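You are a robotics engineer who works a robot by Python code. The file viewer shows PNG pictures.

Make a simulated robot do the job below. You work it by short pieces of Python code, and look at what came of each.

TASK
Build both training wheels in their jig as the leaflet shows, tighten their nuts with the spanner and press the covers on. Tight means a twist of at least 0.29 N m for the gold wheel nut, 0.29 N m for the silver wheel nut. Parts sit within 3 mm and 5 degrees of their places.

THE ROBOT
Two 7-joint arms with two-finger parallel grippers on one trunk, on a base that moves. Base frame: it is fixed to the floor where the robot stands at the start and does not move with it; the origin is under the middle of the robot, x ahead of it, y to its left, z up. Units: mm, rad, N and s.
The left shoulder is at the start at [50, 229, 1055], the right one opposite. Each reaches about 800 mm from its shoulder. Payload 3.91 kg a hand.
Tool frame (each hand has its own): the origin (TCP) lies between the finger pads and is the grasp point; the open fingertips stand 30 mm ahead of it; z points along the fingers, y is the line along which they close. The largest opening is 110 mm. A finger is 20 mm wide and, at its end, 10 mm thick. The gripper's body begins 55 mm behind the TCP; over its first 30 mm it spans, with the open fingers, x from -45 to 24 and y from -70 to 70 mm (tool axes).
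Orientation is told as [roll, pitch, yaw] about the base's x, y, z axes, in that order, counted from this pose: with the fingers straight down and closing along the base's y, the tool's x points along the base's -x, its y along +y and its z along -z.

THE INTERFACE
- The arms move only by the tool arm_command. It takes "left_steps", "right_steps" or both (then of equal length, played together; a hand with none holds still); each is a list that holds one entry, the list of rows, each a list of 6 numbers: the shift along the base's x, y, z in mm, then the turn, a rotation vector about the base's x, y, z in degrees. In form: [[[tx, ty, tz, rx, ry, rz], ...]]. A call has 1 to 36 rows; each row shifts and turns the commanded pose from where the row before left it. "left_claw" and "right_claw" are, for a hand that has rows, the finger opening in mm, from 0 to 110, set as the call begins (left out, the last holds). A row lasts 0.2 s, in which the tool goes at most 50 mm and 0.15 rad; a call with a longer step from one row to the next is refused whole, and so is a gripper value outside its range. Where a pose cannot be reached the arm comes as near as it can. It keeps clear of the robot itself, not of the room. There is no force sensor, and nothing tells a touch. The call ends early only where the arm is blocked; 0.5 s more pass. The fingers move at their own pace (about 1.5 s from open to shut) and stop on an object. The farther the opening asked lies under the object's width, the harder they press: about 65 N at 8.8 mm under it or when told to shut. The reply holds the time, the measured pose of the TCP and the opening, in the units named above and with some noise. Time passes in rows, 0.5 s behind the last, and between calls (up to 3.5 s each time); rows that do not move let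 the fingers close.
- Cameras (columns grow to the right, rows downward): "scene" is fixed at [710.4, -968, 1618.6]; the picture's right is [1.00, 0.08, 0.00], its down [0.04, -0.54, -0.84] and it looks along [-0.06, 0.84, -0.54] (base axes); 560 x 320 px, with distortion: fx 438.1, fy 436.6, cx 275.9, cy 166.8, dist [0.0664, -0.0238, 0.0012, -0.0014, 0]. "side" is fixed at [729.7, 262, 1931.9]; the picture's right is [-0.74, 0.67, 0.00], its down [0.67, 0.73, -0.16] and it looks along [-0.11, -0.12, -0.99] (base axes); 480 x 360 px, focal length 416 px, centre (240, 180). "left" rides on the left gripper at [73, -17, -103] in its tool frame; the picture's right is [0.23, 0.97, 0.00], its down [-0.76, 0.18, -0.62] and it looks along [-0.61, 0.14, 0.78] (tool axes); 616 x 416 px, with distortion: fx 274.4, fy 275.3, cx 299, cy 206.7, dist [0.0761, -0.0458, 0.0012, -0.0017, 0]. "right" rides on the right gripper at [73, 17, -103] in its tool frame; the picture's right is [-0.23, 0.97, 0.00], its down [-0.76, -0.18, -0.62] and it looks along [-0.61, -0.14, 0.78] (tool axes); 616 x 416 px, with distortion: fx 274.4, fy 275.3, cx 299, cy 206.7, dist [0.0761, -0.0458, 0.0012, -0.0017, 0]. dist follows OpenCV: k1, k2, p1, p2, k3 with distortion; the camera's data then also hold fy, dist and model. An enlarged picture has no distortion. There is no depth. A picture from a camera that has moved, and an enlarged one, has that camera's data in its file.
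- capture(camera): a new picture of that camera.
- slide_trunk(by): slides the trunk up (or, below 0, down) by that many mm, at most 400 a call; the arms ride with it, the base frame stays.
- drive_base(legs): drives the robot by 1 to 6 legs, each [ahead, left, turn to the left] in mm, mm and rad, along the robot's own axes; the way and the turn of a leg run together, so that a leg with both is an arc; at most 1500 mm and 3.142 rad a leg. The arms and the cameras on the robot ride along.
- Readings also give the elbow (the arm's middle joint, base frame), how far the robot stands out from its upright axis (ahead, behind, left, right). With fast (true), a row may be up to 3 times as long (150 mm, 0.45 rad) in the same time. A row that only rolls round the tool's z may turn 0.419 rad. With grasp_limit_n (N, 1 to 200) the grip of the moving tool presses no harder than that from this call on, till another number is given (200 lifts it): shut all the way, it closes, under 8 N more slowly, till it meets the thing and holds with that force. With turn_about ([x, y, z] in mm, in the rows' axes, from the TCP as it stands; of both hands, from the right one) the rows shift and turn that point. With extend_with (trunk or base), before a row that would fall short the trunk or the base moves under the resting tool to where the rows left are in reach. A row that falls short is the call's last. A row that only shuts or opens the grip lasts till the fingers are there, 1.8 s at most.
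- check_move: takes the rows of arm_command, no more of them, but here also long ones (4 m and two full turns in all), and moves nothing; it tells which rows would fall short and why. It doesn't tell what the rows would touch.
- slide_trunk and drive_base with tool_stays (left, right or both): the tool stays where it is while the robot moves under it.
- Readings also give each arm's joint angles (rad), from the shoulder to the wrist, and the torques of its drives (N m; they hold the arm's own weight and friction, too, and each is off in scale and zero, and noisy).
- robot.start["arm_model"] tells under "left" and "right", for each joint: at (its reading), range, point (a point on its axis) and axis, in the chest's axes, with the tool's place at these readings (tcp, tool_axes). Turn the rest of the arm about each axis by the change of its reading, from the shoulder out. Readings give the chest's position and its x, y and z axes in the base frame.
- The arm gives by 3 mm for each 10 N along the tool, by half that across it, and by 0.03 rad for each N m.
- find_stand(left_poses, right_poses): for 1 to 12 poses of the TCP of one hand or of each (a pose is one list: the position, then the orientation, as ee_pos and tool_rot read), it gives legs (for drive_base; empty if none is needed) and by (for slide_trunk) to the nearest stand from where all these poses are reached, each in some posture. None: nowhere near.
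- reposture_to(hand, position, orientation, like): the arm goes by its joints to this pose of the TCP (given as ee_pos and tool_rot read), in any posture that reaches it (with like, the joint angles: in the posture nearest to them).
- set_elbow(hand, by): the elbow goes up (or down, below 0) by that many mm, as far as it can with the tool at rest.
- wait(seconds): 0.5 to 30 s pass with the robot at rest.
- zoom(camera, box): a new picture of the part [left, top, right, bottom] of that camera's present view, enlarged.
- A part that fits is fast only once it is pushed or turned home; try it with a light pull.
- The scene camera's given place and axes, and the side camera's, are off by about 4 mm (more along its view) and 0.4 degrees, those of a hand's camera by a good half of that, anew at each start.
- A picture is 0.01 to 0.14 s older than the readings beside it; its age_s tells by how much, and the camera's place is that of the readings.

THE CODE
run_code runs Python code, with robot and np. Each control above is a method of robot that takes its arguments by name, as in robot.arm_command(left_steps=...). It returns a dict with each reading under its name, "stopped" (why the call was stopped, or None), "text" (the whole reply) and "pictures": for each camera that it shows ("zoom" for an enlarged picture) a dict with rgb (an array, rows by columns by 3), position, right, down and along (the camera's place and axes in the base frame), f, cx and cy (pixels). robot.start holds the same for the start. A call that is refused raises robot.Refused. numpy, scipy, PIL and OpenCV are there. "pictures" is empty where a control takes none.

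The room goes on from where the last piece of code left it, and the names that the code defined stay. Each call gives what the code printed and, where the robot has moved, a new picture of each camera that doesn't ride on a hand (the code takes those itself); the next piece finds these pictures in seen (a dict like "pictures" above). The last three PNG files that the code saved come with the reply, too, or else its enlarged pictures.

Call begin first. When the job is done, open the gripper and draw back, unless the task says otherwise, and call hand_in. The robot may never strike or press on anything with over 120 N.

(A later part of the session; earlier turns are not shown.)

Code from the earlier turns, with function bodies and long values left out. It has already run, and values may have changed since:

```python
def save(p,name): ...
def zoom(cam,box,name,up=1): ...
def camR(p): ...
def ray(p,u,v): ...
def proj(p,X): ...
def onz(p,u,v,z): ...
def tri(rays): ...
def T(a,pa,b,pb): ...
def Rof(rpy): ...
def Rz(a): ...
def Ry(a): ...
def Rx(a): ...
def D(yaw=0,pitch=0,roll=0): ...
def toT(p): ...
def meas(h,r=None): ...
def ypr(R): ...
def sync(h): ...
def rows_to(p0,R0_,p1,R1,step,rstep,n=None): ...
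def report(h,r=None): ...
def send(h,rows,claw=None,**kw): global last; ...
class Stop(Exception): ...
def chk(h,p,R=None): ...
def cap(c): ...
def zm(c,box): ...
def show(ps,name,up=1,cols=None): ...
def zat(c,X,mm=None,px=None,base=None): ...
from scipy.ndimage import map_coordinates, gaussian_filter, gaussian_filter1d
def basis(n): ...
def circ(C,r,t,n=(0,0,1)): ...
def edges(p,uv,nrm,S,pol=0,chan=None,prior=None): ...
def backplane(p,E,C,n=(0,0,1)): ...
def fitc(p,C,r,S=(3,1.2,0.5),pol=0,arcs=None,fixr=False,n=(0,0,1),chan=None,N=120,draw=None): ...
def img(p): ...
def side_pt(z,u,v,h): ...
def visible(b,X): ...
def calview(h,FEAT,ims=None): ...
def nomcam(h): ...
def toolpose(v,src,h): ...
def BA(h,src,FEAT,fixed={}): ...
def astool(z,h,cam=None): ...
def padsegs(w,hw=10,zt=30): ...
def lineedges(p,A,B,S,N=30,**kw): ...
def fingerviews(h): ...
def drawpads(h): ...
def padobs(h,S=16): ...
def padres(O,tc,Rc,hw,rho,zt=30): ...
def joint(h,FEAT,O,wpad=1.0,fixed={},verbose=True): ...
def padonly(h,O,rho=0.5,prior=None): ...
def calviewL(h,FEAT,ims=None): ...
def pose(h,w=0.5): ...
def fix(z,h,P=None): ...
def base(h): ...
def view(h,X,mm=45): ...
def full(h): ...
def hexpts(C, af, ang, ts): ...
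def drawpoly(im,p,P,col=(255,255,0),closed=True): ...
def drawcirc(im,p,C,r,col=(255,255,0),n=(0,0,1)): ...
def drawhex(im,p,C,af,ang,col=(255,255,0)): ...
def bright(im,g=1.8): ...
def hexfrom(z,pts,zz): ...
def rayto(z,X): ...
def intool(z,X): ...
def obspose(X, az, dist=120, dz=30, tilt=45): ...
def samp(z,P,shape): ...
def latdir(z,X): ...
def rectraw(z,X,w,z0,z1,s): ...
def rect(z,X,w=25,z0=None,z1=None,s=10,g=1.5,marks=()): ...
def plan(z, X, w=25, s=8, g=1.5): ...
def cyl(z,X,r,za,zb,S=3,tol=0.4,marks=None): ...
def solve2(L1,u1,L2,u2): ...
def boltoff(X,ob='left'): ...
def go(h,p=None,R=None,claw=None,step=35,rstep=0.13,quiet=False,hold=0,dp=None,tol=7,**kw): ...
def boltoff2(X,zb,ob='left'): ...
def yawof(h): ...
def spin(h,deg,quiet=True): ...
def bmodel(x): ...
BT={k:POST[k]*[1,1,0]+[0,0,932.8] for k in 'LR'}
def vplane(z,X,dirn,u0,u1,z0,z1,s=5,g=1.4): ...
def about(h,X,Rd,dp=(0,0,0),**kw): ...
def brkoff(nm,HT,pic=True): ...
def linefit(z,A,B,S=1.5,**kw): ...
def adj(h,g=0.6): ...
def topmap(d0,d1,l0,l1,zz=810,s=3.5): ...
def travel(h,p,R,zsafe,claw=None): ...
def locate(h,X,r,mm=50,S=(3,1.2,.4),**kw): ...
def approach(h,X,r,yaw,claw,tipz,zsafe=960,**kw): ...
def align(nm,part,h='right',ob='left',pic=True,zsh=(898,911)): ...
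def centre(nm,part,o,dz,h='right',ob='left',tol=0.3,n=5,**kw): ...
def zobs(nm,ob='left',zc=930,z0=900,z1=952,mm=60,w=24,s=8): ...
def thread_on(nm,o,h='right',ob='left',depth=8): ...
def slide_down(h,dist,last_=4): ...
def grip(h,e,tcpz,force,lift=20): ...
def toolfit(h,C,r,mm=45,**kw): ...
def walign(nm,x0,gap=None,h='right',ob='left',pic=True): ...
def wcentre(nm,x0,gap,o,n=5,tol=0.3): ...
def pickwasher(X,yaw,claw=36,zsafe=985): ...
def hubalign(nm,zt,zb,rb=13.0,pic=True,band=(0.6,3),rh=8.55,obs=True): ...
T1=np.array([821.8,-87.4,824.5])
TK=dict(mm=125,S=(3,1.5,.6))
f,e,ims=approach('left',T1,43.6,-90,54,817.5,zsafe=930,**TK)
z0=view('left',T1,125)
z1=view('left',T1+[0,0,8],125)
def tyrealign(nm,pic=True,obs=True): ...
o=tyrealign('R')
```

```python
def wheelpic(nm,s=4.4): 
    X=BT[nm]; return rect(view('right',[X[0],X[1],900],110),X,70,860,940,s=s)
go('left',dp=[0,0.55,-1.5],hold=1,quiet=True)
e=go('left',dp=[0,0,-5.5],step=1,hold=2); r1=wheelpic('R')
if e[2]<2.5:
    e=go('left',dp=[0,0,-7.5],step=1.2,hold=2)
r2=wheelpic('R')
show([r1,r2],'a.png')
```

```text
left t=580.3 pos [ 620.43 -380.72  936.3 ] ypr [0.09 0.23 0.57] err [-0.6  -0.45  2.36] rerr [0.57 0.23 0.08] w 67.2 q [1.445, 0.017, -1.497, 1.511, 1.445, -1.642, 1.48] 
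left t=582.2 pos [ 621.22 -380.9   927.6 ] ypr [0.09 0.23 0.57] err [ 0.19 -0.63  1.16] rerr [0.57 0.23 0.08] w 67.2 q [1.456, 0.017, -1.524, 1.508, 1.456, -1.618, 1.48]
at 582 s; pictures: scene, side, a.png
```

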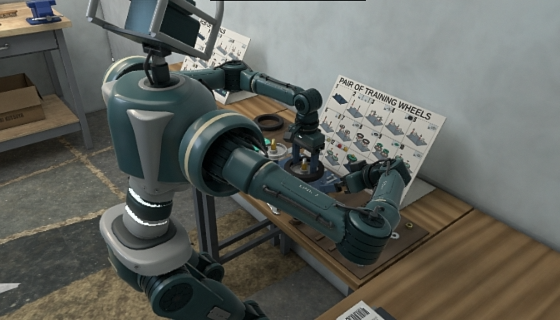

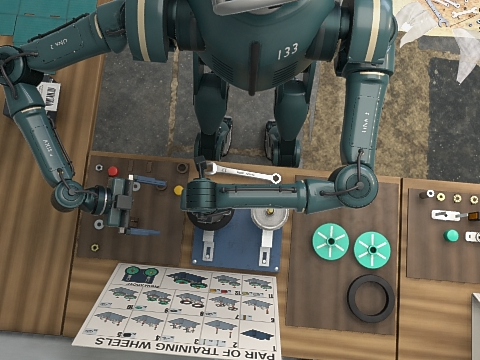

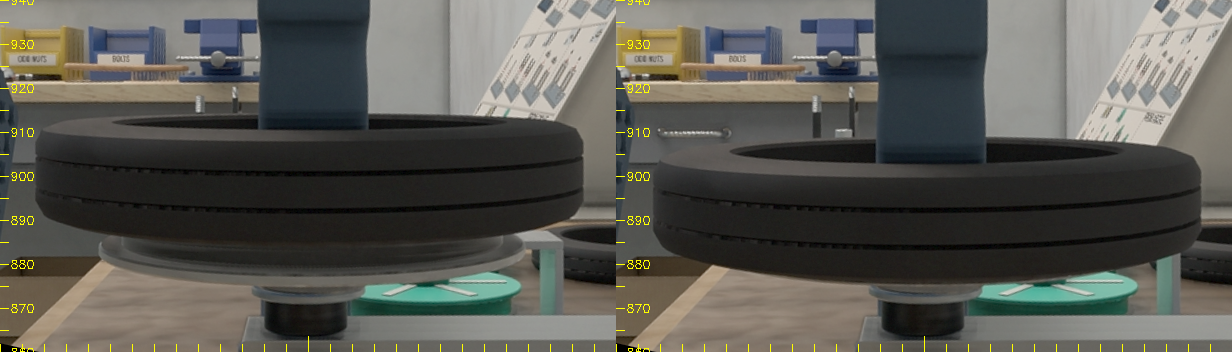

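```python
go('left',dp=[0,0,-2],step=1,hold=2)
go('left',claw=54,hold=3,quiet=True)
go('left',dp=[0,0,70],step=12,quiet=True,hold=1)
r1=wheelpic('R'); a1=bright(img(view('left',[620,-381,900],130)),1.4)
go('left',[690,-130,995],D(-30),quiet=True)
T2=np.array([816,51,824.5])
f,e,ims=approach('left',T2,43.8,-60,54,817.5,zsafe=960,**TK)
go('left',dp=[e[0],e[1],848-pose('left')[0][2]],step=5,hold=2)
go('left',claw=71,hold=6,grasp_limit_n=40)
go('left',dp=[0,0,8],step=2,hold=3)
z1=view('left',T2+[0,0,8],125); g=fitc(z1,T2+[0,0,8],43.8,S=(3,1.5,.6)); print(g,intool(z1,g['C']))
show([r1,a1,bright(img(z1))],'a.png')
```

```text
left t=583.1 pos [ 621.14 -380.83  927.6 ] ypr [0.09 0.11 0.69] err [ 0.11 -0.56  3.16] rerr [0.69 0.12 0.09] w 67.2 q [1.456, 0.017, -1.524, 1.508, 1.454, -1.618, 1.482] 
high {'C': array([816.46,  50.9 , 824.5 ]), 'r': 44.317572635461694, 'inl': np.float64(0.54), 'rms': 0.074}
low {'C': array([816.18,  51.89, 824.5 ]), 'r': 44.03259950410215, 'inl': np.float64(0.45), 'rms': 0.072} [ 1.02 -0.22 35.1 ]
left t=594.2 pos [815.63  51.25 847.9 ] ypr [-59.96   0.23   0.46] err [-0.27 -0.58  0.  ] rerr [ 0.43 -0.28  0.04] w 54.0 q [1.318, 0.62, -1.438, 0.84, 1.419, -1.421, -0.836] 
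left t=596.2 pos [815.7   51.18 848.2 ] ypr [-59.96   0.23   0.57] err [-0.19 -0.64  0.3 ] rerr [ 0.49 -0.38  0.04] w 67.6 q [1.318, 0.621, -1.438, 0.841, 1.417, -1.421, -0.834] 
left t=597.7 pos [815.95  52.04 856.3 ] ypr [-59.96   0.23   0.46] err [0.05 0.22 0.4 ] rerr [ 0.43 -0.28  0.04] w 67.6 q [1.33, 0.625, -1.433, 0.848, 1.419, -1.436, -0.834] 
{'C': array([816.09,  52.37, 832.5 ]), 'r': 44.10678496347467, 'inl': np.float64(0.54), 'rms': 0.064} [ 0.24  0.25 23.6 ]
at 598 s; pictures: scene, side, a.png
```

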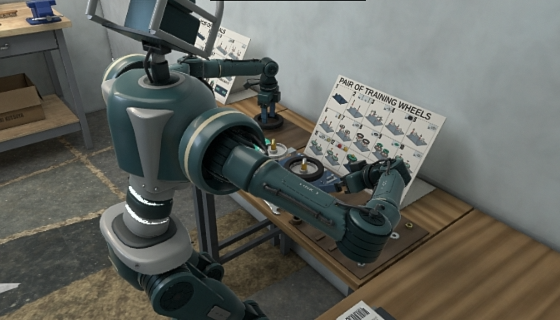

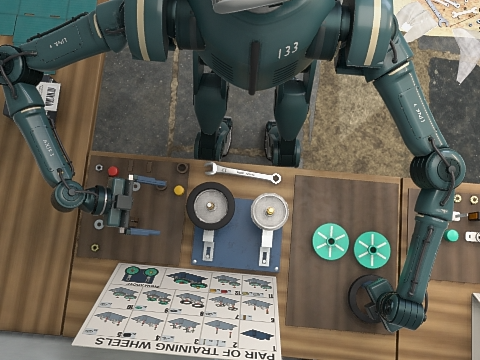

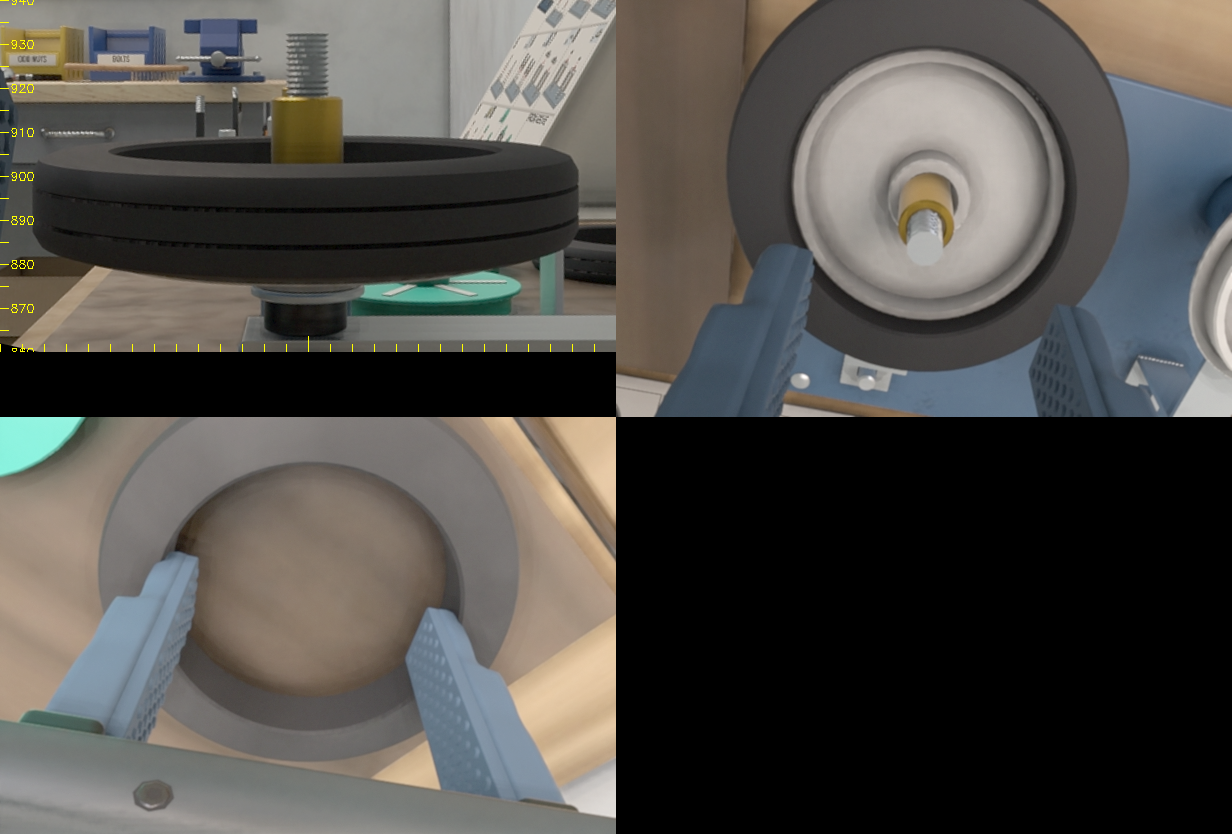

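```python
go('right',[636,-525,968],D(90,-45),hold=1,quiet=True)
go('left',dp=[0,0,30],step=8,quiet=True)
go('left',[790,30,995],step=20,quiet=True)
go('left',[BT['L'][0],BT['L'][1],995],D(0),step=25,quiet=True)
go('left',[BT['L'][0],BT['L'][1],947],step=12,hold=3); adj('left')
o=tyrealign('L'); print(o)
```

```text
left t=606.2 pos [ 620.03 -229.43  946.4 ] ypr [0.09 0.34 0.29] err [-0.27  1.67 -0.6 ] rerr [0.29 0.34 0.09] w 67.6 q [1.456, 0.496, -1.459, 1.894, 1.496, -1.662, 1.384] 
tyre 0.84 [-0.4   0.36 23.4 ] hub 0.59 [ 0.82 -1.17 50.52] bolt [ 0.79 -0.84 13.72] own off [1.32 1.45] | {'u': -1.22, 'r': 61.2, 'g': (3.8, 36.8)} {'u': -1.72, 'r': 43.05, 'g': (6.2, 14.1)} obs 0.5
[0.5  1.26]
at 606 s; pictures: scene, side, a.png
```

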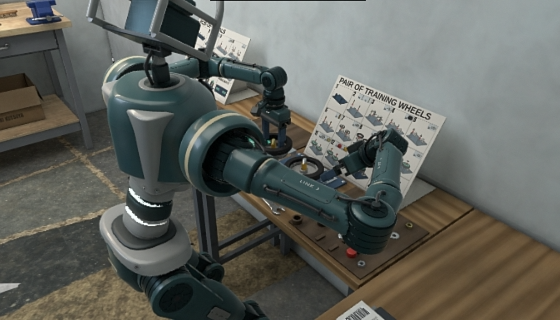

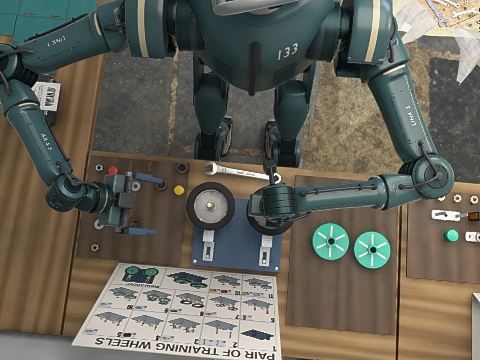

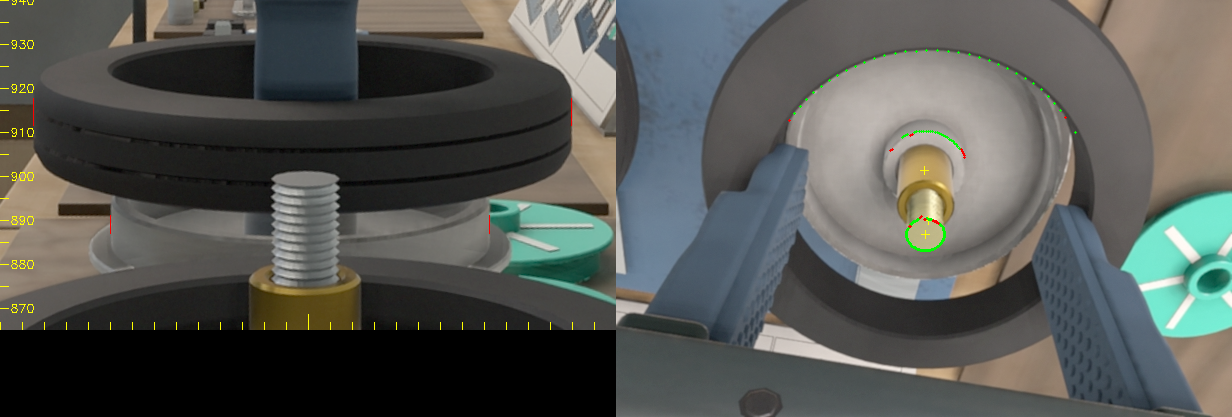

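```python
go('left',dp=[-0.5,-1.2,-5.5],step=3,hold=3)
o=tyrealign('L',pic=False,obs=False)-[0.75,0.19]; print(o); assert np.linalg.norm(o)<1.5
go('left',dp=[-o[0]*0.8,-o[1]*0.8,-1.5],hold=1,quiet=True)
e=go('left',dp=[0,0,-5.5],step=1,hold=2); r1=wheelpic('L')
assert e[2]<2.8
e=go('left',dp=[0,0,-9],step=1.2,hold=2)
go('left',claw=54,hold=3,quiet=True)
go('left',dp=[0,0,70],step=12,quiet=True,hold=1)
r2=wheelpic('L'); a1=bright(img(view('left',[620,-231,900],130)),1.4)
G1_=np.array([678.3,-58.9,827.4])
GK=dict(pol=1,chan=[0,1,0],arcs=[(110,270)])
travel('left',[G1_[0],G1_[1],905],D(0),985,40)
f,z,im=locate('left',G1_,8.5,**GK); print(f)
show([r1,r2,a1,im],'a.png')
```

```text
left t=607.3 pos [ 619.33 -231.22  940.9 ] ypr [0.09 0.34 0.29] err [-0.31  0.07 -0.24] rerr [0.29 0.34 0.09] w 67.6 q [1.445, 0.494, -1.466, 1.894, 1.484, -1.655, 1.386] 
tyre 0.82 [-0.43  0.33 23.4 ] hub 0.59 [-0.16  0.65 45.02] bolt [-0.11  0.43  8.22] own off [ 0.35 -0.39] | {'u': -1.98, 'r': 61.35, 'g': (7.6, 39.4)} {'u': 3.78, 'r': 44.1, 'g': (0.3, 14.6)} obs -5.76
[-0.4  -0.58]
left t=609.5 pos [ 620.02 -230.77  934.6 ] ypr [0.14 0.46 0.29] err [0.06 0.06 0.46] rerr [0.29 0.46 0.14] w 67.6 q [1.433, 0.494, -1.473, 1.888, 1.471, -1.644, 1.381] 
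left t=611.6 pos [ 619.47 -231.08  927.3 ] ypr [0.14 0.17 0.29] err [-0.5  -0.25  2.16] rerr [0.29 0.17 0.14] w 67.6 q [1.421, 0.492, -1.482, 1.888, 1.454, -1.635, 1.382] 
{'C': array([677.9 , -60.28, 827.4 ]), 'r': 8.525260435615909, 'inl': np.float64(1.0), 'rms': 0.016}
at 618 s; pictures: scene, side, a.png
```

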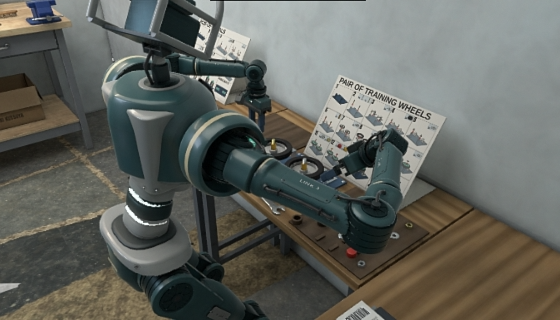

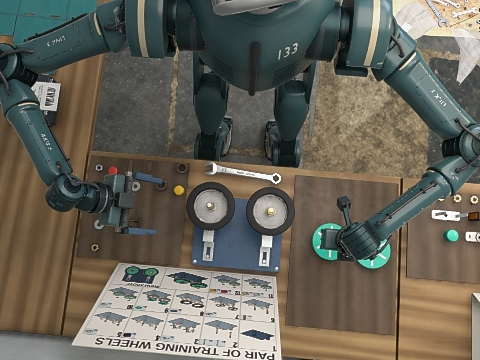

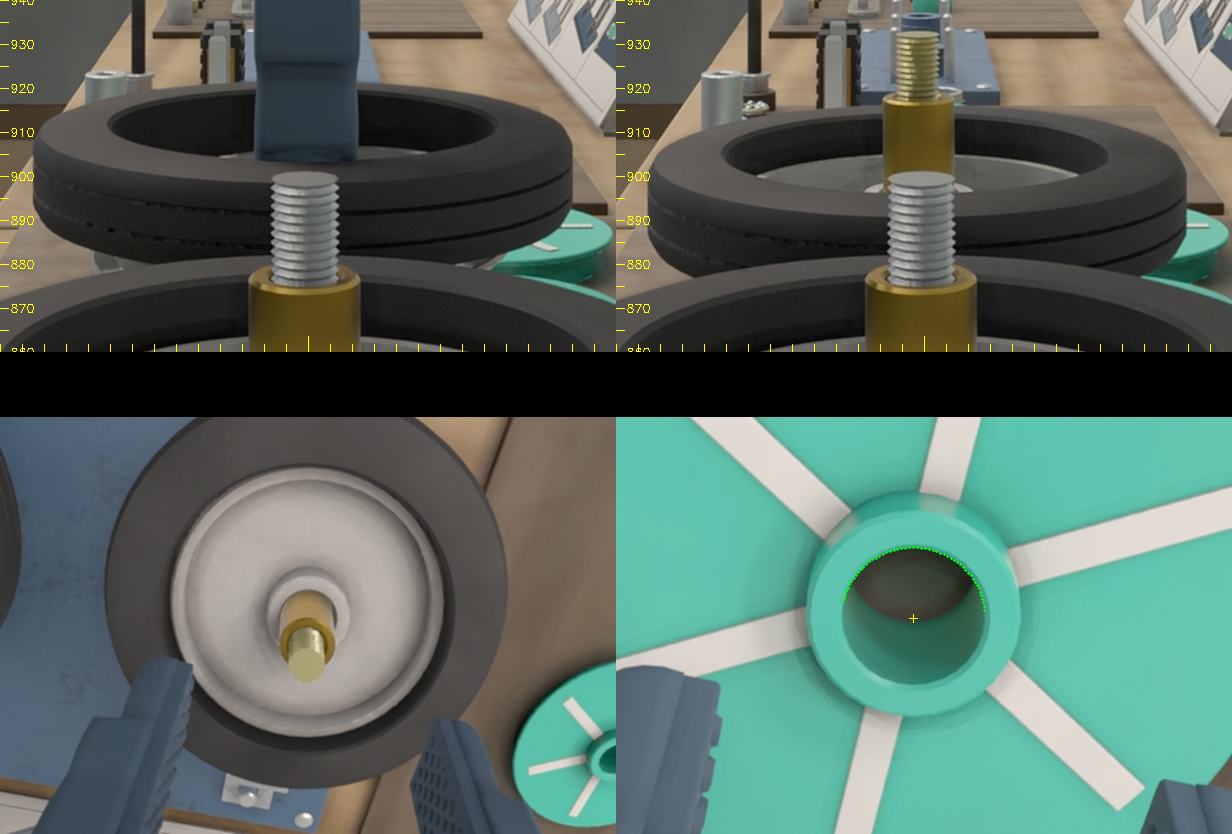

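```python
go('right',[636,-525,930],D(90,-55),hold=1,quiet=True)
f,e,ims=approach('left',G1_,8.5,0,38,821.5,zsafe=905,**GK)
grip('left',e,851.8,35,lift=25)
travel('left',[BT['R'][0],BT['R'][1],984],D(0),1000)
def discobs(nm,z0,pic=None):
    X=BT[nm]; b=view('right',[X[0],X[1],925],80); mb=[]
    cs=cyl(b,X,8.2,910,915,marks=mb,tol=0.25); cb=cyl(b,X,43.3,z0+2,z0+6,marks=mb,S=3.5,tol=0.7); print(cs,cb)
    return cb['u']-cs['u'],latdir(b,X),rect(b,X,55,895,965,s=5.6,marks=mb)
du,Lb,r0=discobs('R',pose('left')[0][2]-45)
assert abs(du)<2.5
go('left',dp=np.r_[-du*Lb[:2],-17.5],step=4,hold=3)
def discalign(nm,zt=24.4,zb=45):
    X=BT[nm]; p,R=pose('left'); a=view('left',[X[0],X[1],p[2]-zt-4],40); La=latdir(a,X); im=bright(img(a),1.3)
    f=fitc(a,p+R@np.array([0,0,zt]),8.55,S=(1.5,.7,.3),arcs=[(120,260)],draw=im,fixr=True,chan=[0,1,0],pol=1)
    cands=[g_ for g_ in (fitc(a,np.r_[f['C'][:2]+[dx,dy],X[2]],4.92,S=(0.8,0.5,.3),arcs=[(-100,120)],fixr=True) for dx in (-1.5,0,1.5) for dy in (-1.2,0,1.2)) if g_]
    best=max(cands,key=lambda g:g['inl']); drawcirc(im,a,best['C'],4.92,(255,0,255)); o1=(f['C']-best['C'])[:2]
    du,Lb,r1=discobs(nm,p[2]-zb); o=solve2(La,o1@La[:2],Lb,du)
    print(f"hole {f['inl']} {intool(a,f['C'])} top {best['inl']} own off {o1} off {o}"); show([r1,im],'a.png'); return o
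o=discalign('R'); show(r0,'b.png')
```

```text
high {'C': array([679.66, -59.27, 827.4 ]), 'r': 8.582534187265113, 'inl': np.float64(1.0), 'rms': 0.016}
low {'C': array([679.03, -59.22, 827.4 ]), 'r': 8.953060372945814, 'inl': np.float64(0.81), 'rms': 0.046} [-0.06  0.36 35.5 ]
left t=622.5 pos [678.32 -59.82 852.2 ] ypr [0.09 0.29 0.17] err [-0.88 -0.82 -0.2 ] rerr [0.17 0.29 0.09] w 37.9 q [1.267, 0.867, -1.489, 1.726, 1.354, -1.461, 0.855] 
left t=624.3 pos [678.32 -59.82 852.2 ] ypr [0.09 0.29 0.29] err [-0.88 -0.82 -0.2 ] rerr [0.29 0.29 0.09] w 24.7 q [1.267, 0.866, -1.489, 1.726, 1.354, -1.461, 0.857] 
{'u': -0.92, 'r': 8.25, 'g': (12.0, 22.8)} {'u': -1.67, 'r': 43.5, 'g': (15.1, 31.9)}
left t=631.9 pos [ 620.3  -379.24  965.6 ] ypr [-0.14  0.4   0.29] err [ 0.48  1.29 -0.96] rerr [ 0.29  0.4  -0.14] w 24.7 q [1.503, 0.017, -1.464, 1.517, 1.503, -1.677, 1.484] 
{'u': -0.85, 'r': 8.28, 'g': (10.9, 21.0)} {'u': -0.8, 'r': 43.47, 'g': (27.5, 54.5)}
hole 0.85 [ 0.79 -0.06 24.4 ] top 1.0 own off [-0.84  0.18] off [0.05 0.39]
at 632 s; pictures: scene, side, a.png, b.png
```

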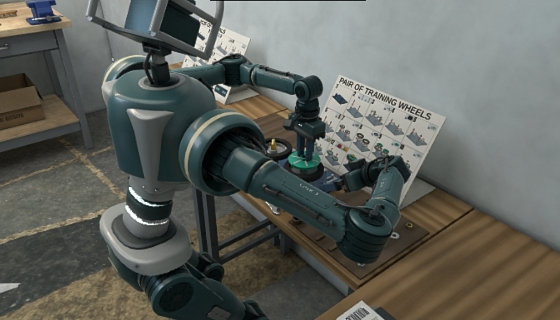

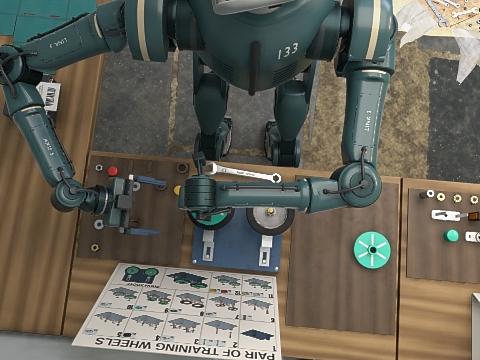

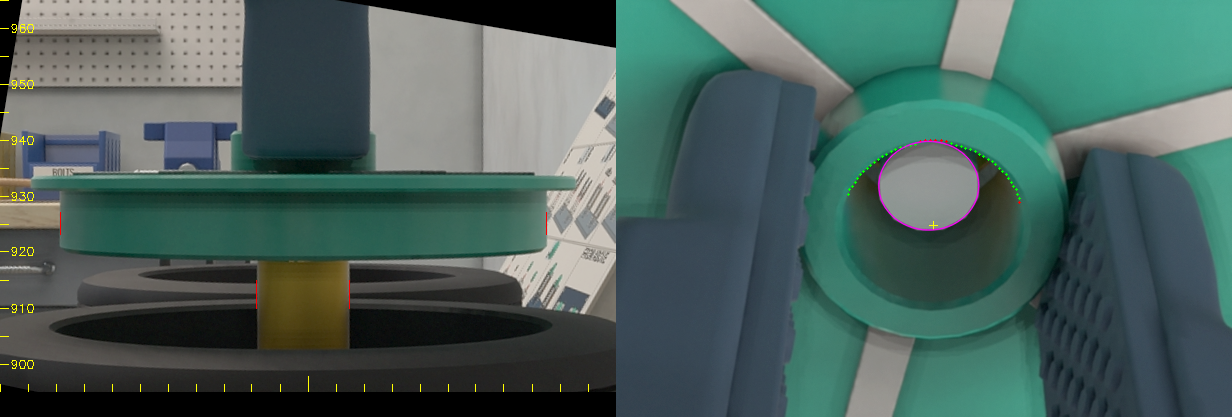

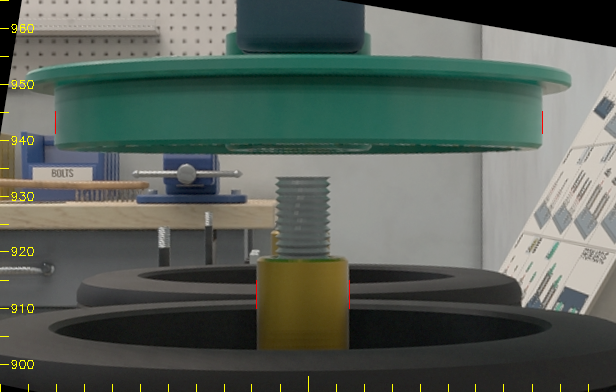

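```python
ez,r1=thread_on('R',o*2,h='left',ob='right')
assert ez<3
e=go('left',dp=[0,0,-11],step=1.2,hold=2); r1=wheelpic('R')
assert e[2]<2.8
e=go('left',dp=[0,0,-6.5],step=1.2,hold=2); r2=wheelpic('R')
show([r1,r2],'a.png')
```

```text
left t=634.2 pos [ 621.02 -381.26  957.7 ] ypr [-0.03  0.34  0.29] err [ 1.11 -0.73 -0.57] rerr [ 0.29  0.34 -0.03] w 24.7 q [1.491, 0.016, -1.473, 1.511, 1.491, -1.667, 1.48] 
left t=636.7 pos [ 620.16 -381.02  946.  ] ypr [-0.03  0.34  0.29] err [ 0.25 -0.48 -1.27] rerr [ 0.29  0.34 -0.03] w 24.7 q [1.471, 0.017, -1.487, 1.515, 1.473, -1.651, 1.482] 
left t=638.4 pos [ 620.83 -380.14  943.1 ] ypr [0.09 0.23 0.52] err [0.92 0.39 2.33] rerr [0.52 0.23 0.08] w 24.7 q [1.464, 0.017, -1.494, 1.513, 1.464, -1.648, 1.482]
at 638 s; pictures: scene, side, a.png
```

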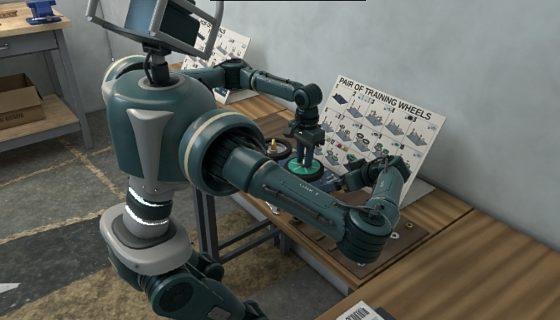

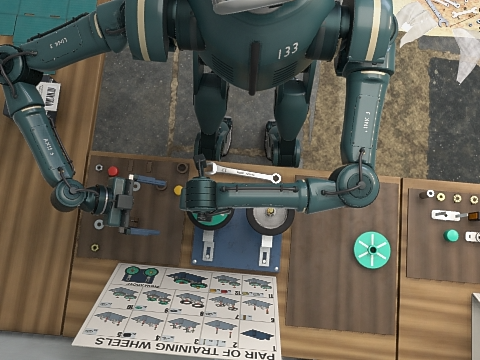

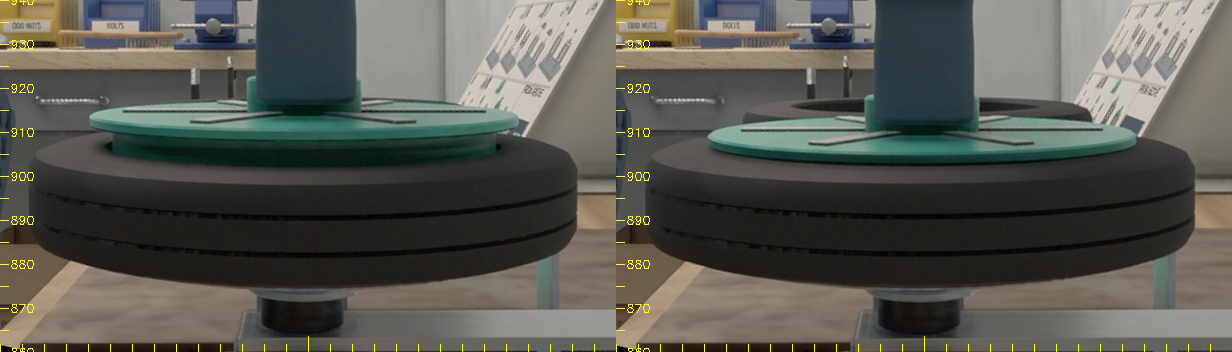

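```python
go('left',dp=[0,0,-3],step=1,hold=3); r1=zobs('R','right',zc=915,z0=895,z1=940,s=9,w=30)
go('left',dp=[0,0,4],step=2,hold=1,quiet=True)
go('left',claw=38,hold=2,quiet=True)
go('left',dp=[0,0,60],step=15,quiet=True,hold=1); r2=zobs('R','right',zc=915,z0=895,z1=940,s=9,w=30)
go('right',[685,-520,936],D(90,-55),hold=1,quiet=True)
f,e,ims=approach('left',[691,51.3,827.4],8.5,0,38,821.5,zsafe=990,**GK)
grip('left',e,851.8,35,lift=25)
travel('left',[BT['L'][0],BT['L'][1],984],D(0),1000)
du,Lb,r0=discobs('L',pose('left')[0][2]-45)
assert abs(du)<2.5
go('left',dp=np.r_[-du*Lb[:2],-16.5],step=4,hold=3)
o=discalign('L'); show([r1,r2],'b.png')
```

```text
left t=639.7 pos [ 620.7  -380.29  943.1 ] ypr [0.09 0.   0.52] err [0.79 0.25 5.33] rerr [0.52 0.   0.09] w 24.7 q [1.464, 0.017, -1.494, 1.513, 1.463, -1.648, 1.482] 
high {'C': array([691.97,  51.08, 827.4 ]), 'r': 8.537599620253067, 'inl': np.float64(1.0), 'rms': 0.016}
low {'C': array([691.68,  51.8 , 827.4 ]), 'r': 8.505414626828607, 'inl': np.float64(1.0), 'rms': 0.017} [ 0.33  0.27 35.6 ]
left t=650.1 pos [691.08  50.98 852.9 ] ypr [0.03 0.17 0.4 ] err [-0.2  -0.46  0.6 ] rerr [0.4  0.17 0.03] w 37.6 q [1.241, 1.045, -1.445, 1.593, 1.396, -1.421, 0.546] 
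left t=651.9 pos [691.01  50.91 852.8 ] ypr [0.03 0.17 0.4 ] err [-0.27 -0.53  0.5 ] rerr [0.4  0.17 0.03] w 24.7 q [1.241, 1.045, -1.445, 1.593, 1.396, -1.422, 0.548] 
{'u': -0.52, 'r': 8.3, 'g': (25.1, 14.2)} {'u': -1.05, 'r': 43.03, 'g': (18.2, 14.0)}
left t=659.4 pos [ 620.21 -230.27  967.4 ] ypr [0.03 0.17 0.4 ] err [-0.3   0.03 -0.82] rerr [0.4  0.17 0.03] w 24.7 q [1.473, 0.49, -1.426, 1.892, 1.522, -1.702, 1.388] 
{'u': -0.67, 'r': 8.15, 'g': (20.4, 12.3)} {'u': 0.12, 'r': 43.05, 'g': (22.8, 12.2)}
hole 0.96 [ 0.62  0.1  24.4 ] top 1.0 own off [-0.65  0.44] off [0.71 0.76]
at 659 s; pictures: scene, side, a.png, b.png
```

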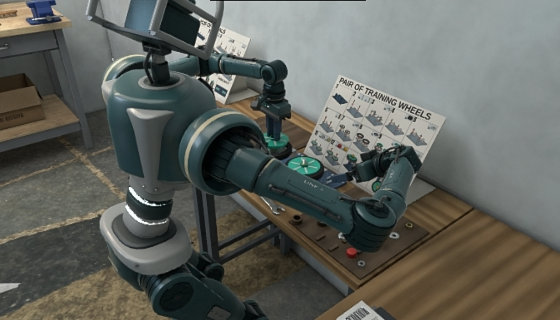

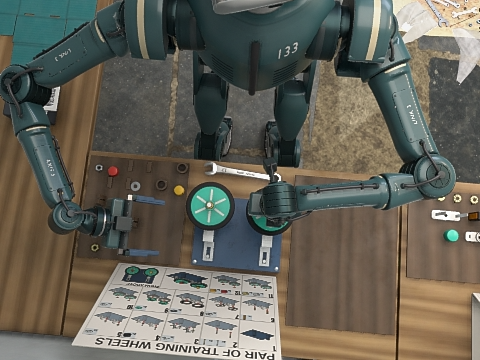

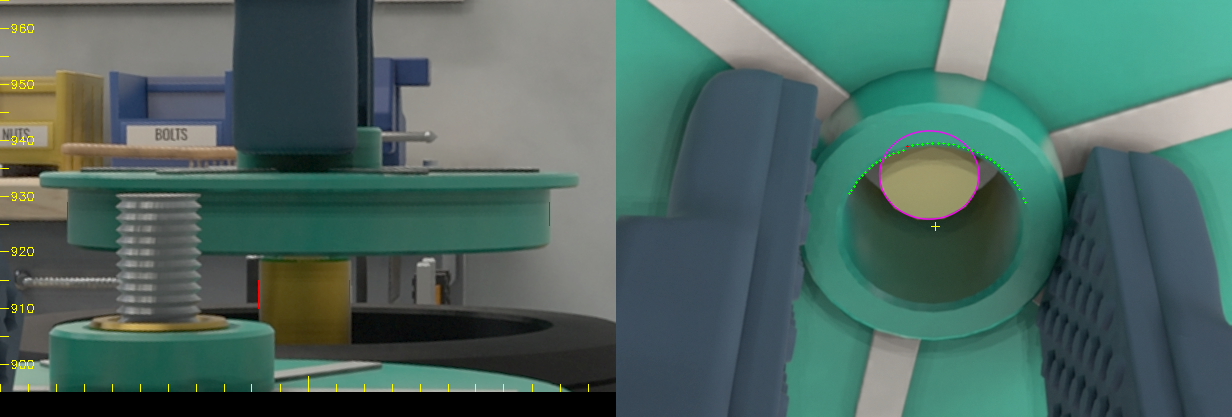

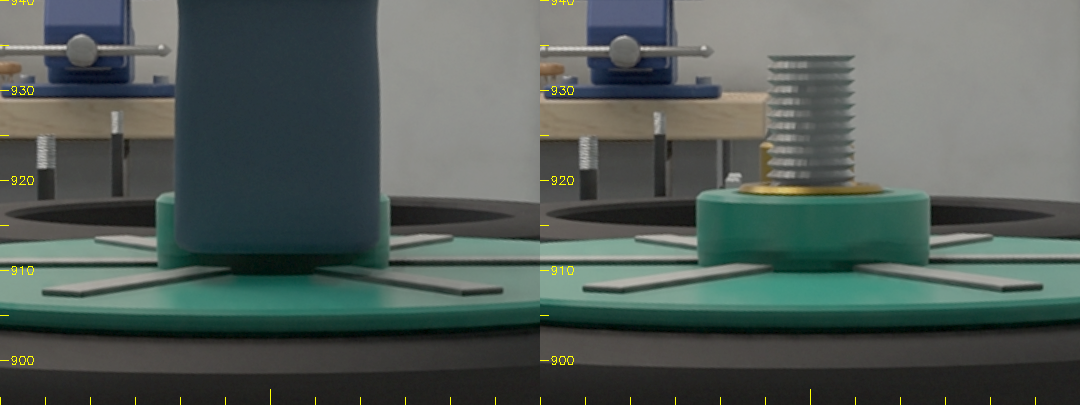

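```python
go('left',dp=[-0.6,-0.65,-1],hold=3,quiet=True)
o=discalign('L'); assert np.linalg.norm(o)<1.0
ez,r1=thread_on('L',o*1.4,h='left',ob='right')
assert ez<3
e=go('left',dp=[0,0,-11],step=1.2,hold=2)
assert e[2]<2.8
e=go('left',dp=[0,0,-9],step=1.2,hold=3)
go('left',dp=[0,0,3.5],step=2,hold=1,quiet=True)
go('left',claw=38,hold=2,quiet=True)
go('left',dp=[0,0,60],step=15,quiet=True,hold=1); r2=zobs('L','right',zc=915,z0=895,z1=940,s=9,w=30)
show([r2,bright(img(view('left',[620,-231,905],130)),1.2)],'a.png')
```

```text
{'u': -0.65, 'r': 8.12, 'g': (22.9, 12.3)} {'u': -0.6, 'r': 43.08, 'g': (19.8, 11.5)}
hole 0.8 [ 0.29 -0.09 24.4 ] top 1.0 own off [-0.88 -0.58] off [ 0.09 -0.35]
left t=662.6 pos [ 619.43 -231.86  959.  ] ypr [0.03 0.17 0.4 ] err [-0.09 -1.17  0.12] rerr [0.4  0.17 0.03] w 24.7 q [1.457, 0.489, -1.436, 1.894, 1.503, -1.688, 1.389] 
left t=665.1 pos [ 619.61 -231.21  947.3 ] ypr [0.03 0.17 0.4 ] err [ 0.09 -0.52 -0.58] rerr [0.4  0.17 0.03] w 24.7 q [1.436, 0.49, -1.45, 1.894, 1.478, -1.672, 1.386] 
left t=667.4 pos [ 620.03 -229.43  942.7 ] ypr [0.14 0.23 0.74] err [0.51 1.26 3.82] rerr [0.74 0.23 0.14] w 24.7 q [1.429, 0.49, -1.456, 1.89, 1.47, -1.669, 1.384]
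at 671 s; pictures: scene, side, a.png
```

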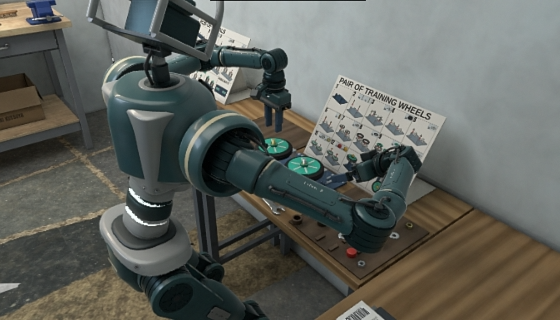

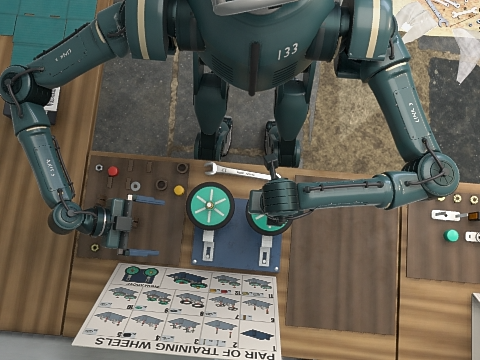

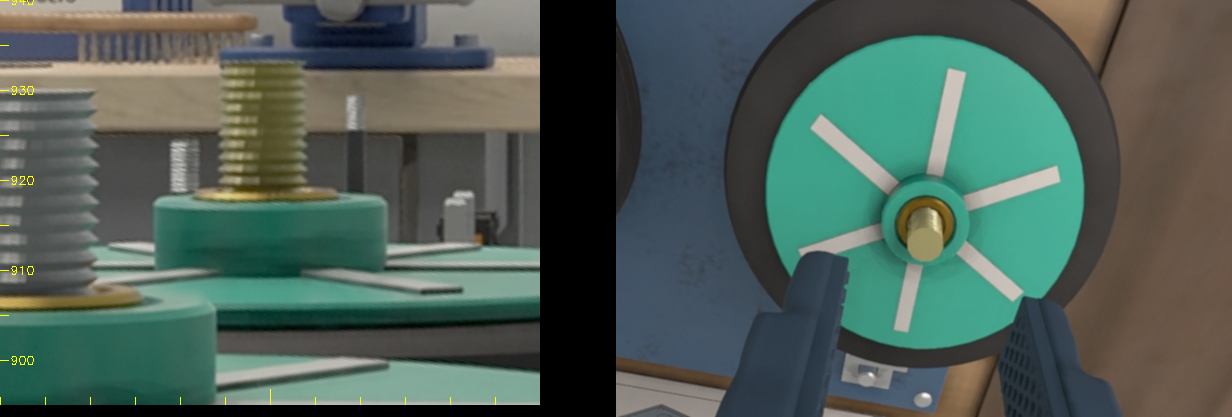

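```python
go('left',[660,-100,1010],D(-45),claw=110,quiet=True)
go('left',[680,-90,990],D(-90,-45),quiet=True)
go('left',[680,-90,943],hold=2,step=20); adj('left')
go('right',[680,-580,1000],step=25,quiet=True)
go('right',[660,-620,990],D(90),quiet=True)
spin('right',180)
x0,im0=pickwasher([576,-597.5,807.7],-90,claw=35,zsafe=960)
travel('right',[BT['L'][0]+x0,BT['L'][1],968],D(0),1000)
def thr(b,X,za=922,zb=930,marks=None,S=3):
    s=20; im,us,vs=rectraw(b,X,11,za,zb,s); pr=im.astype(float).mean(0)
    g=np.linalg.norm(gaussian_filter1d(pr,5,axis=0,order=1),axis=1); gs=np.sqrt(g); best=None
    for i in np.where(np.abs(us+4.6)<S)[0]:
        js=np.where(np.abs(us-us[i]-9.2)<0.6)[0]; j=js[gs[js].argmax()]
        if best is None or gs[i]*gs[j]>best[0]: best=(gs[i]*gs[j],i,j)
    _,i,j=best
    if marks is not None: marks+=[(us[i],za,zb),(us[j],za,zb)]
    return round(float(us[i]+us[j])/2,2),round(float(us[j]-us[i])/2,2)
def walign(nm,x0,gap=None,h='right',ob='left',pic=True):
    X=BT[nm]; p,R=pose(h); zt=p[2]-28.4
    a=view(h,[X[0],X[1],zt-3],42); b=view(ob,[X[0],X[1],930],60); La=latdir(a,X); Lb=latdir(b,X); im=bright(img(a),1.5); mb=[]
    ub,rb=thr(b,X,marks=mb)
    f=fitc(a,p+R@np.array([x0,0,28.4]),5.45,S=(1.2,.6,.3),arcs=[(100,240)],draw=im)
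    ztop=X[2] if gap is None else zt-1.7-gap
    cands=[g_ for g_ in (fitc(a,np.r_[f['C'][:2]+[dx,dy],ztop],4.92,S=(0.7,0.4,.3),arcs=[(-75,45)],fixr=True,chan=[0,1,-1] if nm=='R' else [1,-1,0],pol=1 if nm=='R' else -1) for dx in (-1.2,0,1.2) for dy in (-0.8,0,0.8)) if g_]
    best=max(cands,key=lambda g:g['inl']); drawcirc(im,a,best['C'],4.92,(255,0,255))
    o1=(f['C']-best['C'])[:2]
    print(f"hole {f['r']:.2f} {f['inl']} tool {intool(a,f['C'])} top {best['inl']} off {o1} gap {zt-1.7-ztop:.1f} thread {ub,rb}")
    if pic: show([rect(b,X,24,905,950,s=9,marks=mb+[(ub-12.8,930,945),(ub+12.8,930,945)]),im],'a.png')
    return o1
o=walign('L',x0)
```

```text
left t=676.2 pos [681.24 -90.76 943.5 ] ypr [-89.93 -44.58   0.29] err [ 1.24 -0.76  0.5 ] rerr [ 0.42 -0.2   0.28] w 109.2 q [1.073, 1.054, -1.124, 1.688, 2.018, -1.203, -1.119] 
high {'C': array([ 575.3 , -597.39,  807.7 ]), 'r': 12.797365995965498, 'inl': np.float64(0.96), 'rms': 0.059}
low {'C': array([ 574.71, -597.76,  807.7 ]), 'r': 12.820725516947068, 'inl': np.float64(0.93), 'rms': 0.054} [-0.48  0.07 40.7 ]
washer in tool [-0.38  0.1  32.26] 0.9
at mat [ 0.37  0.55 28.5 ] 28.535330137463276
held {'C': array([ 1.44, -0.15, 29.  ]), 'r': 12.88093926648342, 'inl': np.float64(1.0), 'rms': 0.037} 23.3
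hole 5.44 1.0 tool [ 1.71 -0.06 28.4 ] top 0.95 off [-0.6  -0.66] gap 6.0 thread (0.6, 4.47)
at 699 s; pictures: scene, side, a.png
```

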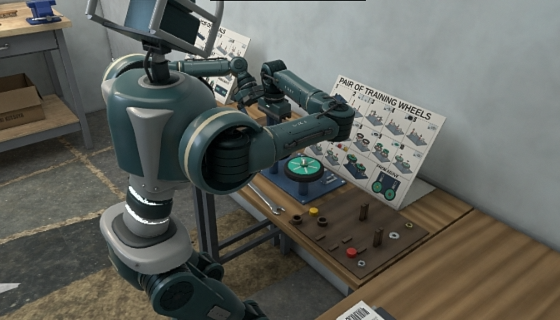

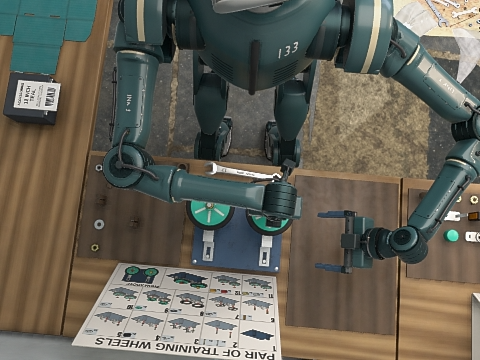

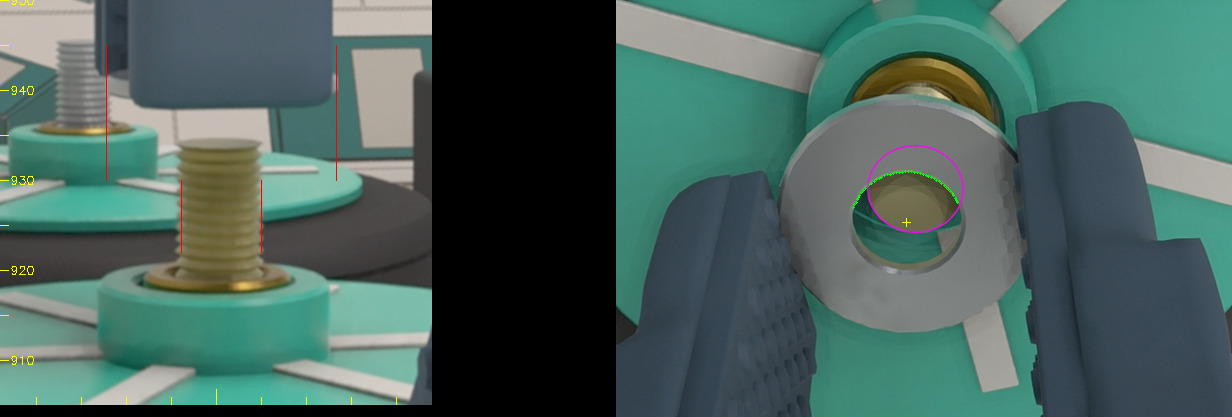

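```python
go('right',dp=[0.35,0.65,-3.8],hold=3,quiet=True)
o=walign('L',x0,2.1,pic=False); o=wcentre('L',x0,2.1,o,n=3,tol=0.4)
go('right',dp=[-o[0]*0.5,-o[1]*0.5,-4.7],step=0.8,hold=2)
f,z,im=toolfit('right',[x0,0,28.9],12.9,S=(1.5,.7,.3),arcs=[(-50,50),(130,230)]); print(f)
show([zobs('L'),im],'a.png')
```

```text
hole 5.46 1.0 tool [ 1.7  -0.05 28.4 ] top 0.95 off [ 0.67 -0.04] gap 2.1 thread (0.57, 4.5)
hole 5.45 1.0 tool [ 1.7  -0.05 28.4 ] top 0.98 off [ 0.03 -0.88] gap 2.1 thread (0.23, 4.3)
hole 5.45 1.0 tool [ 1.71 -0.07 28.4 ] top 0.95 off [-0.23  0.54] gap 2.1 thread (0.27, 4.3)
hole 5.45 1.0 tool [ 1.72 -0.04 28.4 ] top 0.95 off [ 0.58 -0.04] gap 2.1 thread (0.57, 4.5)
right t=704.1 pos [ 621.01 -230.73  960.  ] ypr [-0.09  0.    0.06] err [-0.46  0.6  -0.16] rerr [ 0.06 -0.   -0.09] w 23.3 q [1.489, 0.058, -1.475, 1.553, -1.656, 1.662, -1.646] 
{'C': array([ 1.73, -0.03, 28.9 ]), 'r': 13.160535224454721, 'inl': np.float64(0.97), 'rms': 0.051}
at 704 s; pictures: scene, side, a.png
```

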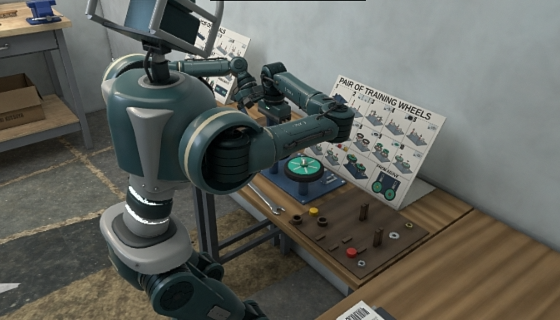

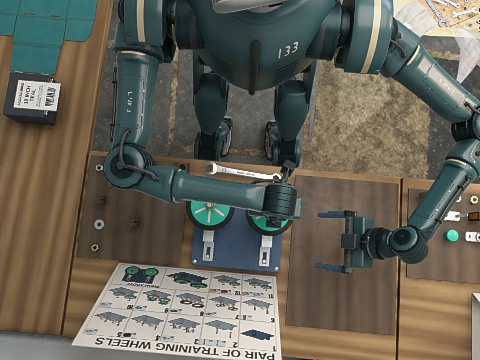

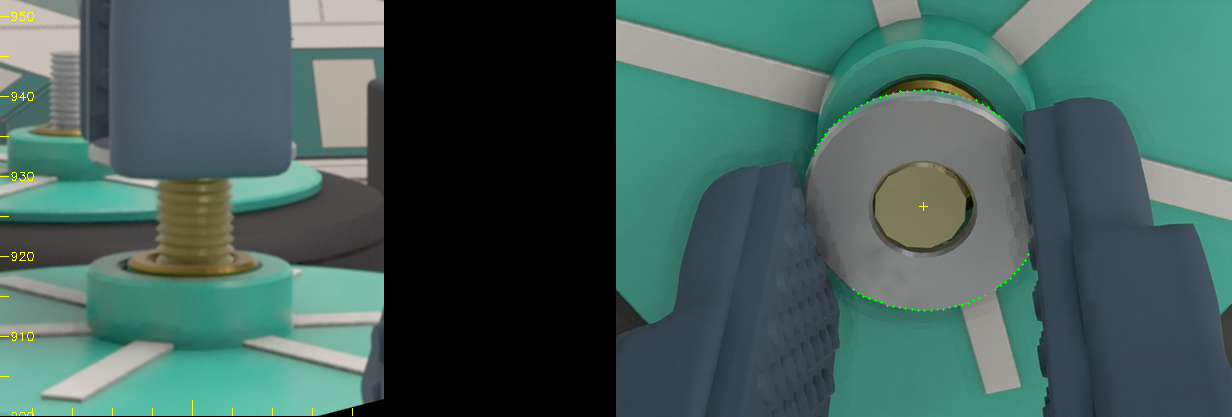

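```python
go('right',dp=[0,0,-11.7],step=2,hold=2)
go('right',claw=34,hold=2,quiet=True)
go('right',dp=[0,0,45],step=12,quiet=True)
r2=zobs('L',z0=900,z1=945,s=9)
go('left',dp=[15,0,0],quiet=True,hold=1)
x0,im0=pickwasher([687,-681.5,807.7],0,claw=36,zsafe=995)
travel('right',[BT['R'][0]+x0,BT['R'][1],968],D(0),1000)
o=walign('R',x0); show(r2,'b.png')
```

```text
right t=705.8 pos [ 621.79 -232.4   948.7 ] ypr [-0.09  0.06  0.06] err [ 0.32 -1.07  0.24] rerr [ 0.06  0.06 -0.09] w 23.3 q [1.47, 0.061, -1.492, 1.552, -1.674, 1.642, -1.648] 
high {'C': array([ 687.15, -681.4 ,  807.7 ]), 'r': 12.813434661215776, 'inl': np.float64(0.92), 'rms': 0.061}
low {'C': array([ 687.06, -682.57,  807.7 ]), 'r': 12.859715875733173, 'inl': np.float64(0.95), 'rms': 0.051} [ 0.67 -1.1  40.45]
washer in tool [-0.48  0.27 31.67] 0.94
at mat [ 0.41  0.73 28.5 ] 28.626259355331612
held {'C': array([ 0.17, -0.12, 29.  ]), 'r': 12.863988433112237, 'inl': np.float64(1.0), 'rms': 0.048} 23.3
hole 5.45 1.0 tool [ 0.37 -0.06 28.4 ] top 1.0 off [-0.68  1.06] gap 4.6 thread (0.32, 4.4)
at 725 s; pictures: scene, side, a.png, b.png
```

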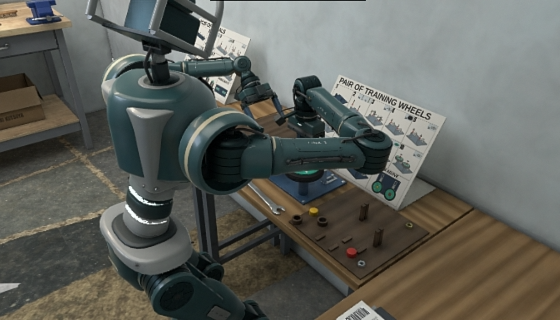

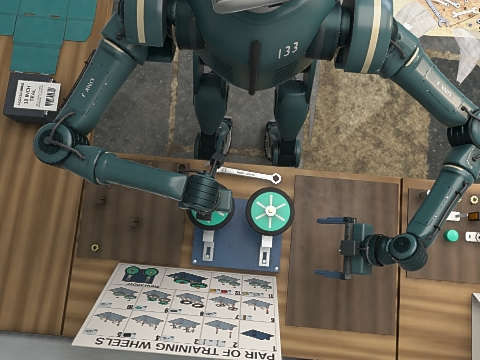

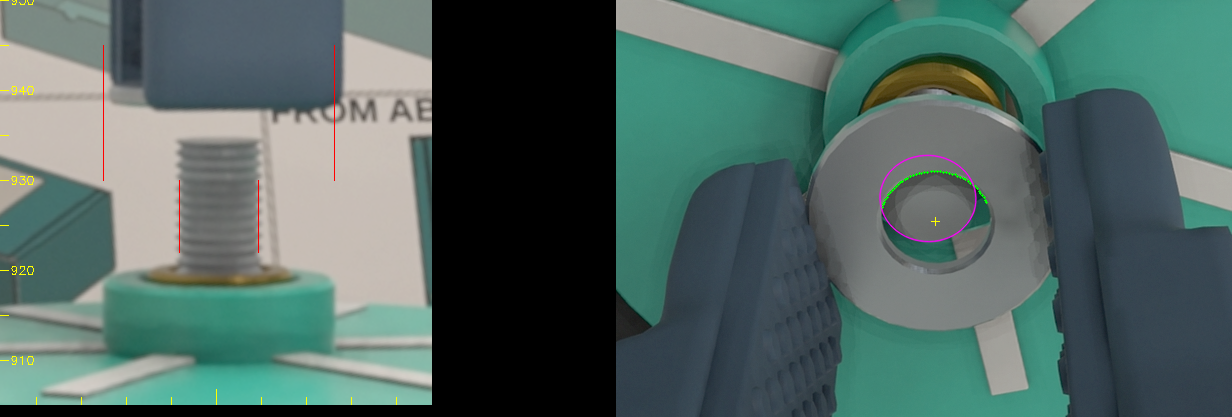

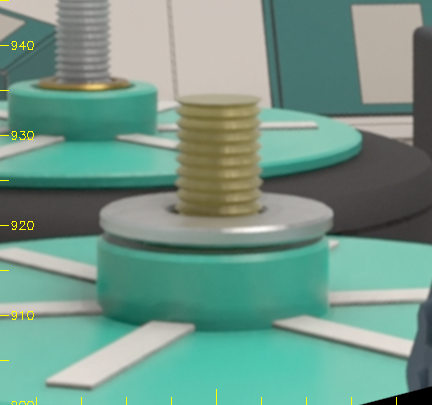

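```python
go('right',dp=[0.6,-1.0,-2.6],hold=3,quiet=True)
o=walign('R',x0,2.0,pic=False); o=wcentre('R',x0,2.0,o,n=3,tol=0.4)
go('right',dp=[-o[0]*0.5,-o[1]*0.5,-4.7],step=0.8,hold=2)
f,z,im=toolfit('right',[x0,0,28.9],12.9,S=(1.5,.7,.3),arcs=[(-50,50),(130,230)]); print(f)
show([zobs('R'),im],'a.png')
```

```text
hole 5.45 1.0 tool [ 0.36 -0.05 28.4 ] top 0.9 off [ 0.45 -0.47] gap 2.0 thread (0.28, 4.4)
hole 5.46 1.0 tool [ 0.37 -0.07 28.4 ] top 0.95 off [-0.37  0.21] gap 2.0 thread (0.32, 4.4)
hole 5.44 1.0 tool [ 0.39 -0.07 28.4 ] top 0.95 off [ 0.96 -0.42] gap 2.0 thread (0.35, 4.43)
hole 5.45 1.0 tool [ 0.39 -0.05 28.4 ] top 0.98 off [0.23 0.03] gap 2.0 thread (0.32, 4.4)
right t=729.7 pos [ 619.8  -380.82  960.4 ] ypr [-0.2  -0.06  0.  ] err [-0.2  -0.6   0.06] rerr [-0.   -0.06 -0.2 ] w 23.3 q [1.456, 0.536, -1.433, 1.925, -1.639, 1.677, -1.752] 
{'C': array([ 0.44,  0.  , 28.9 ]), 'r': 13.10960130842046, 'inl': np.float64(0.95), 'rms': 0.048}
at 730 s; pictures: scene, side, a.png
```

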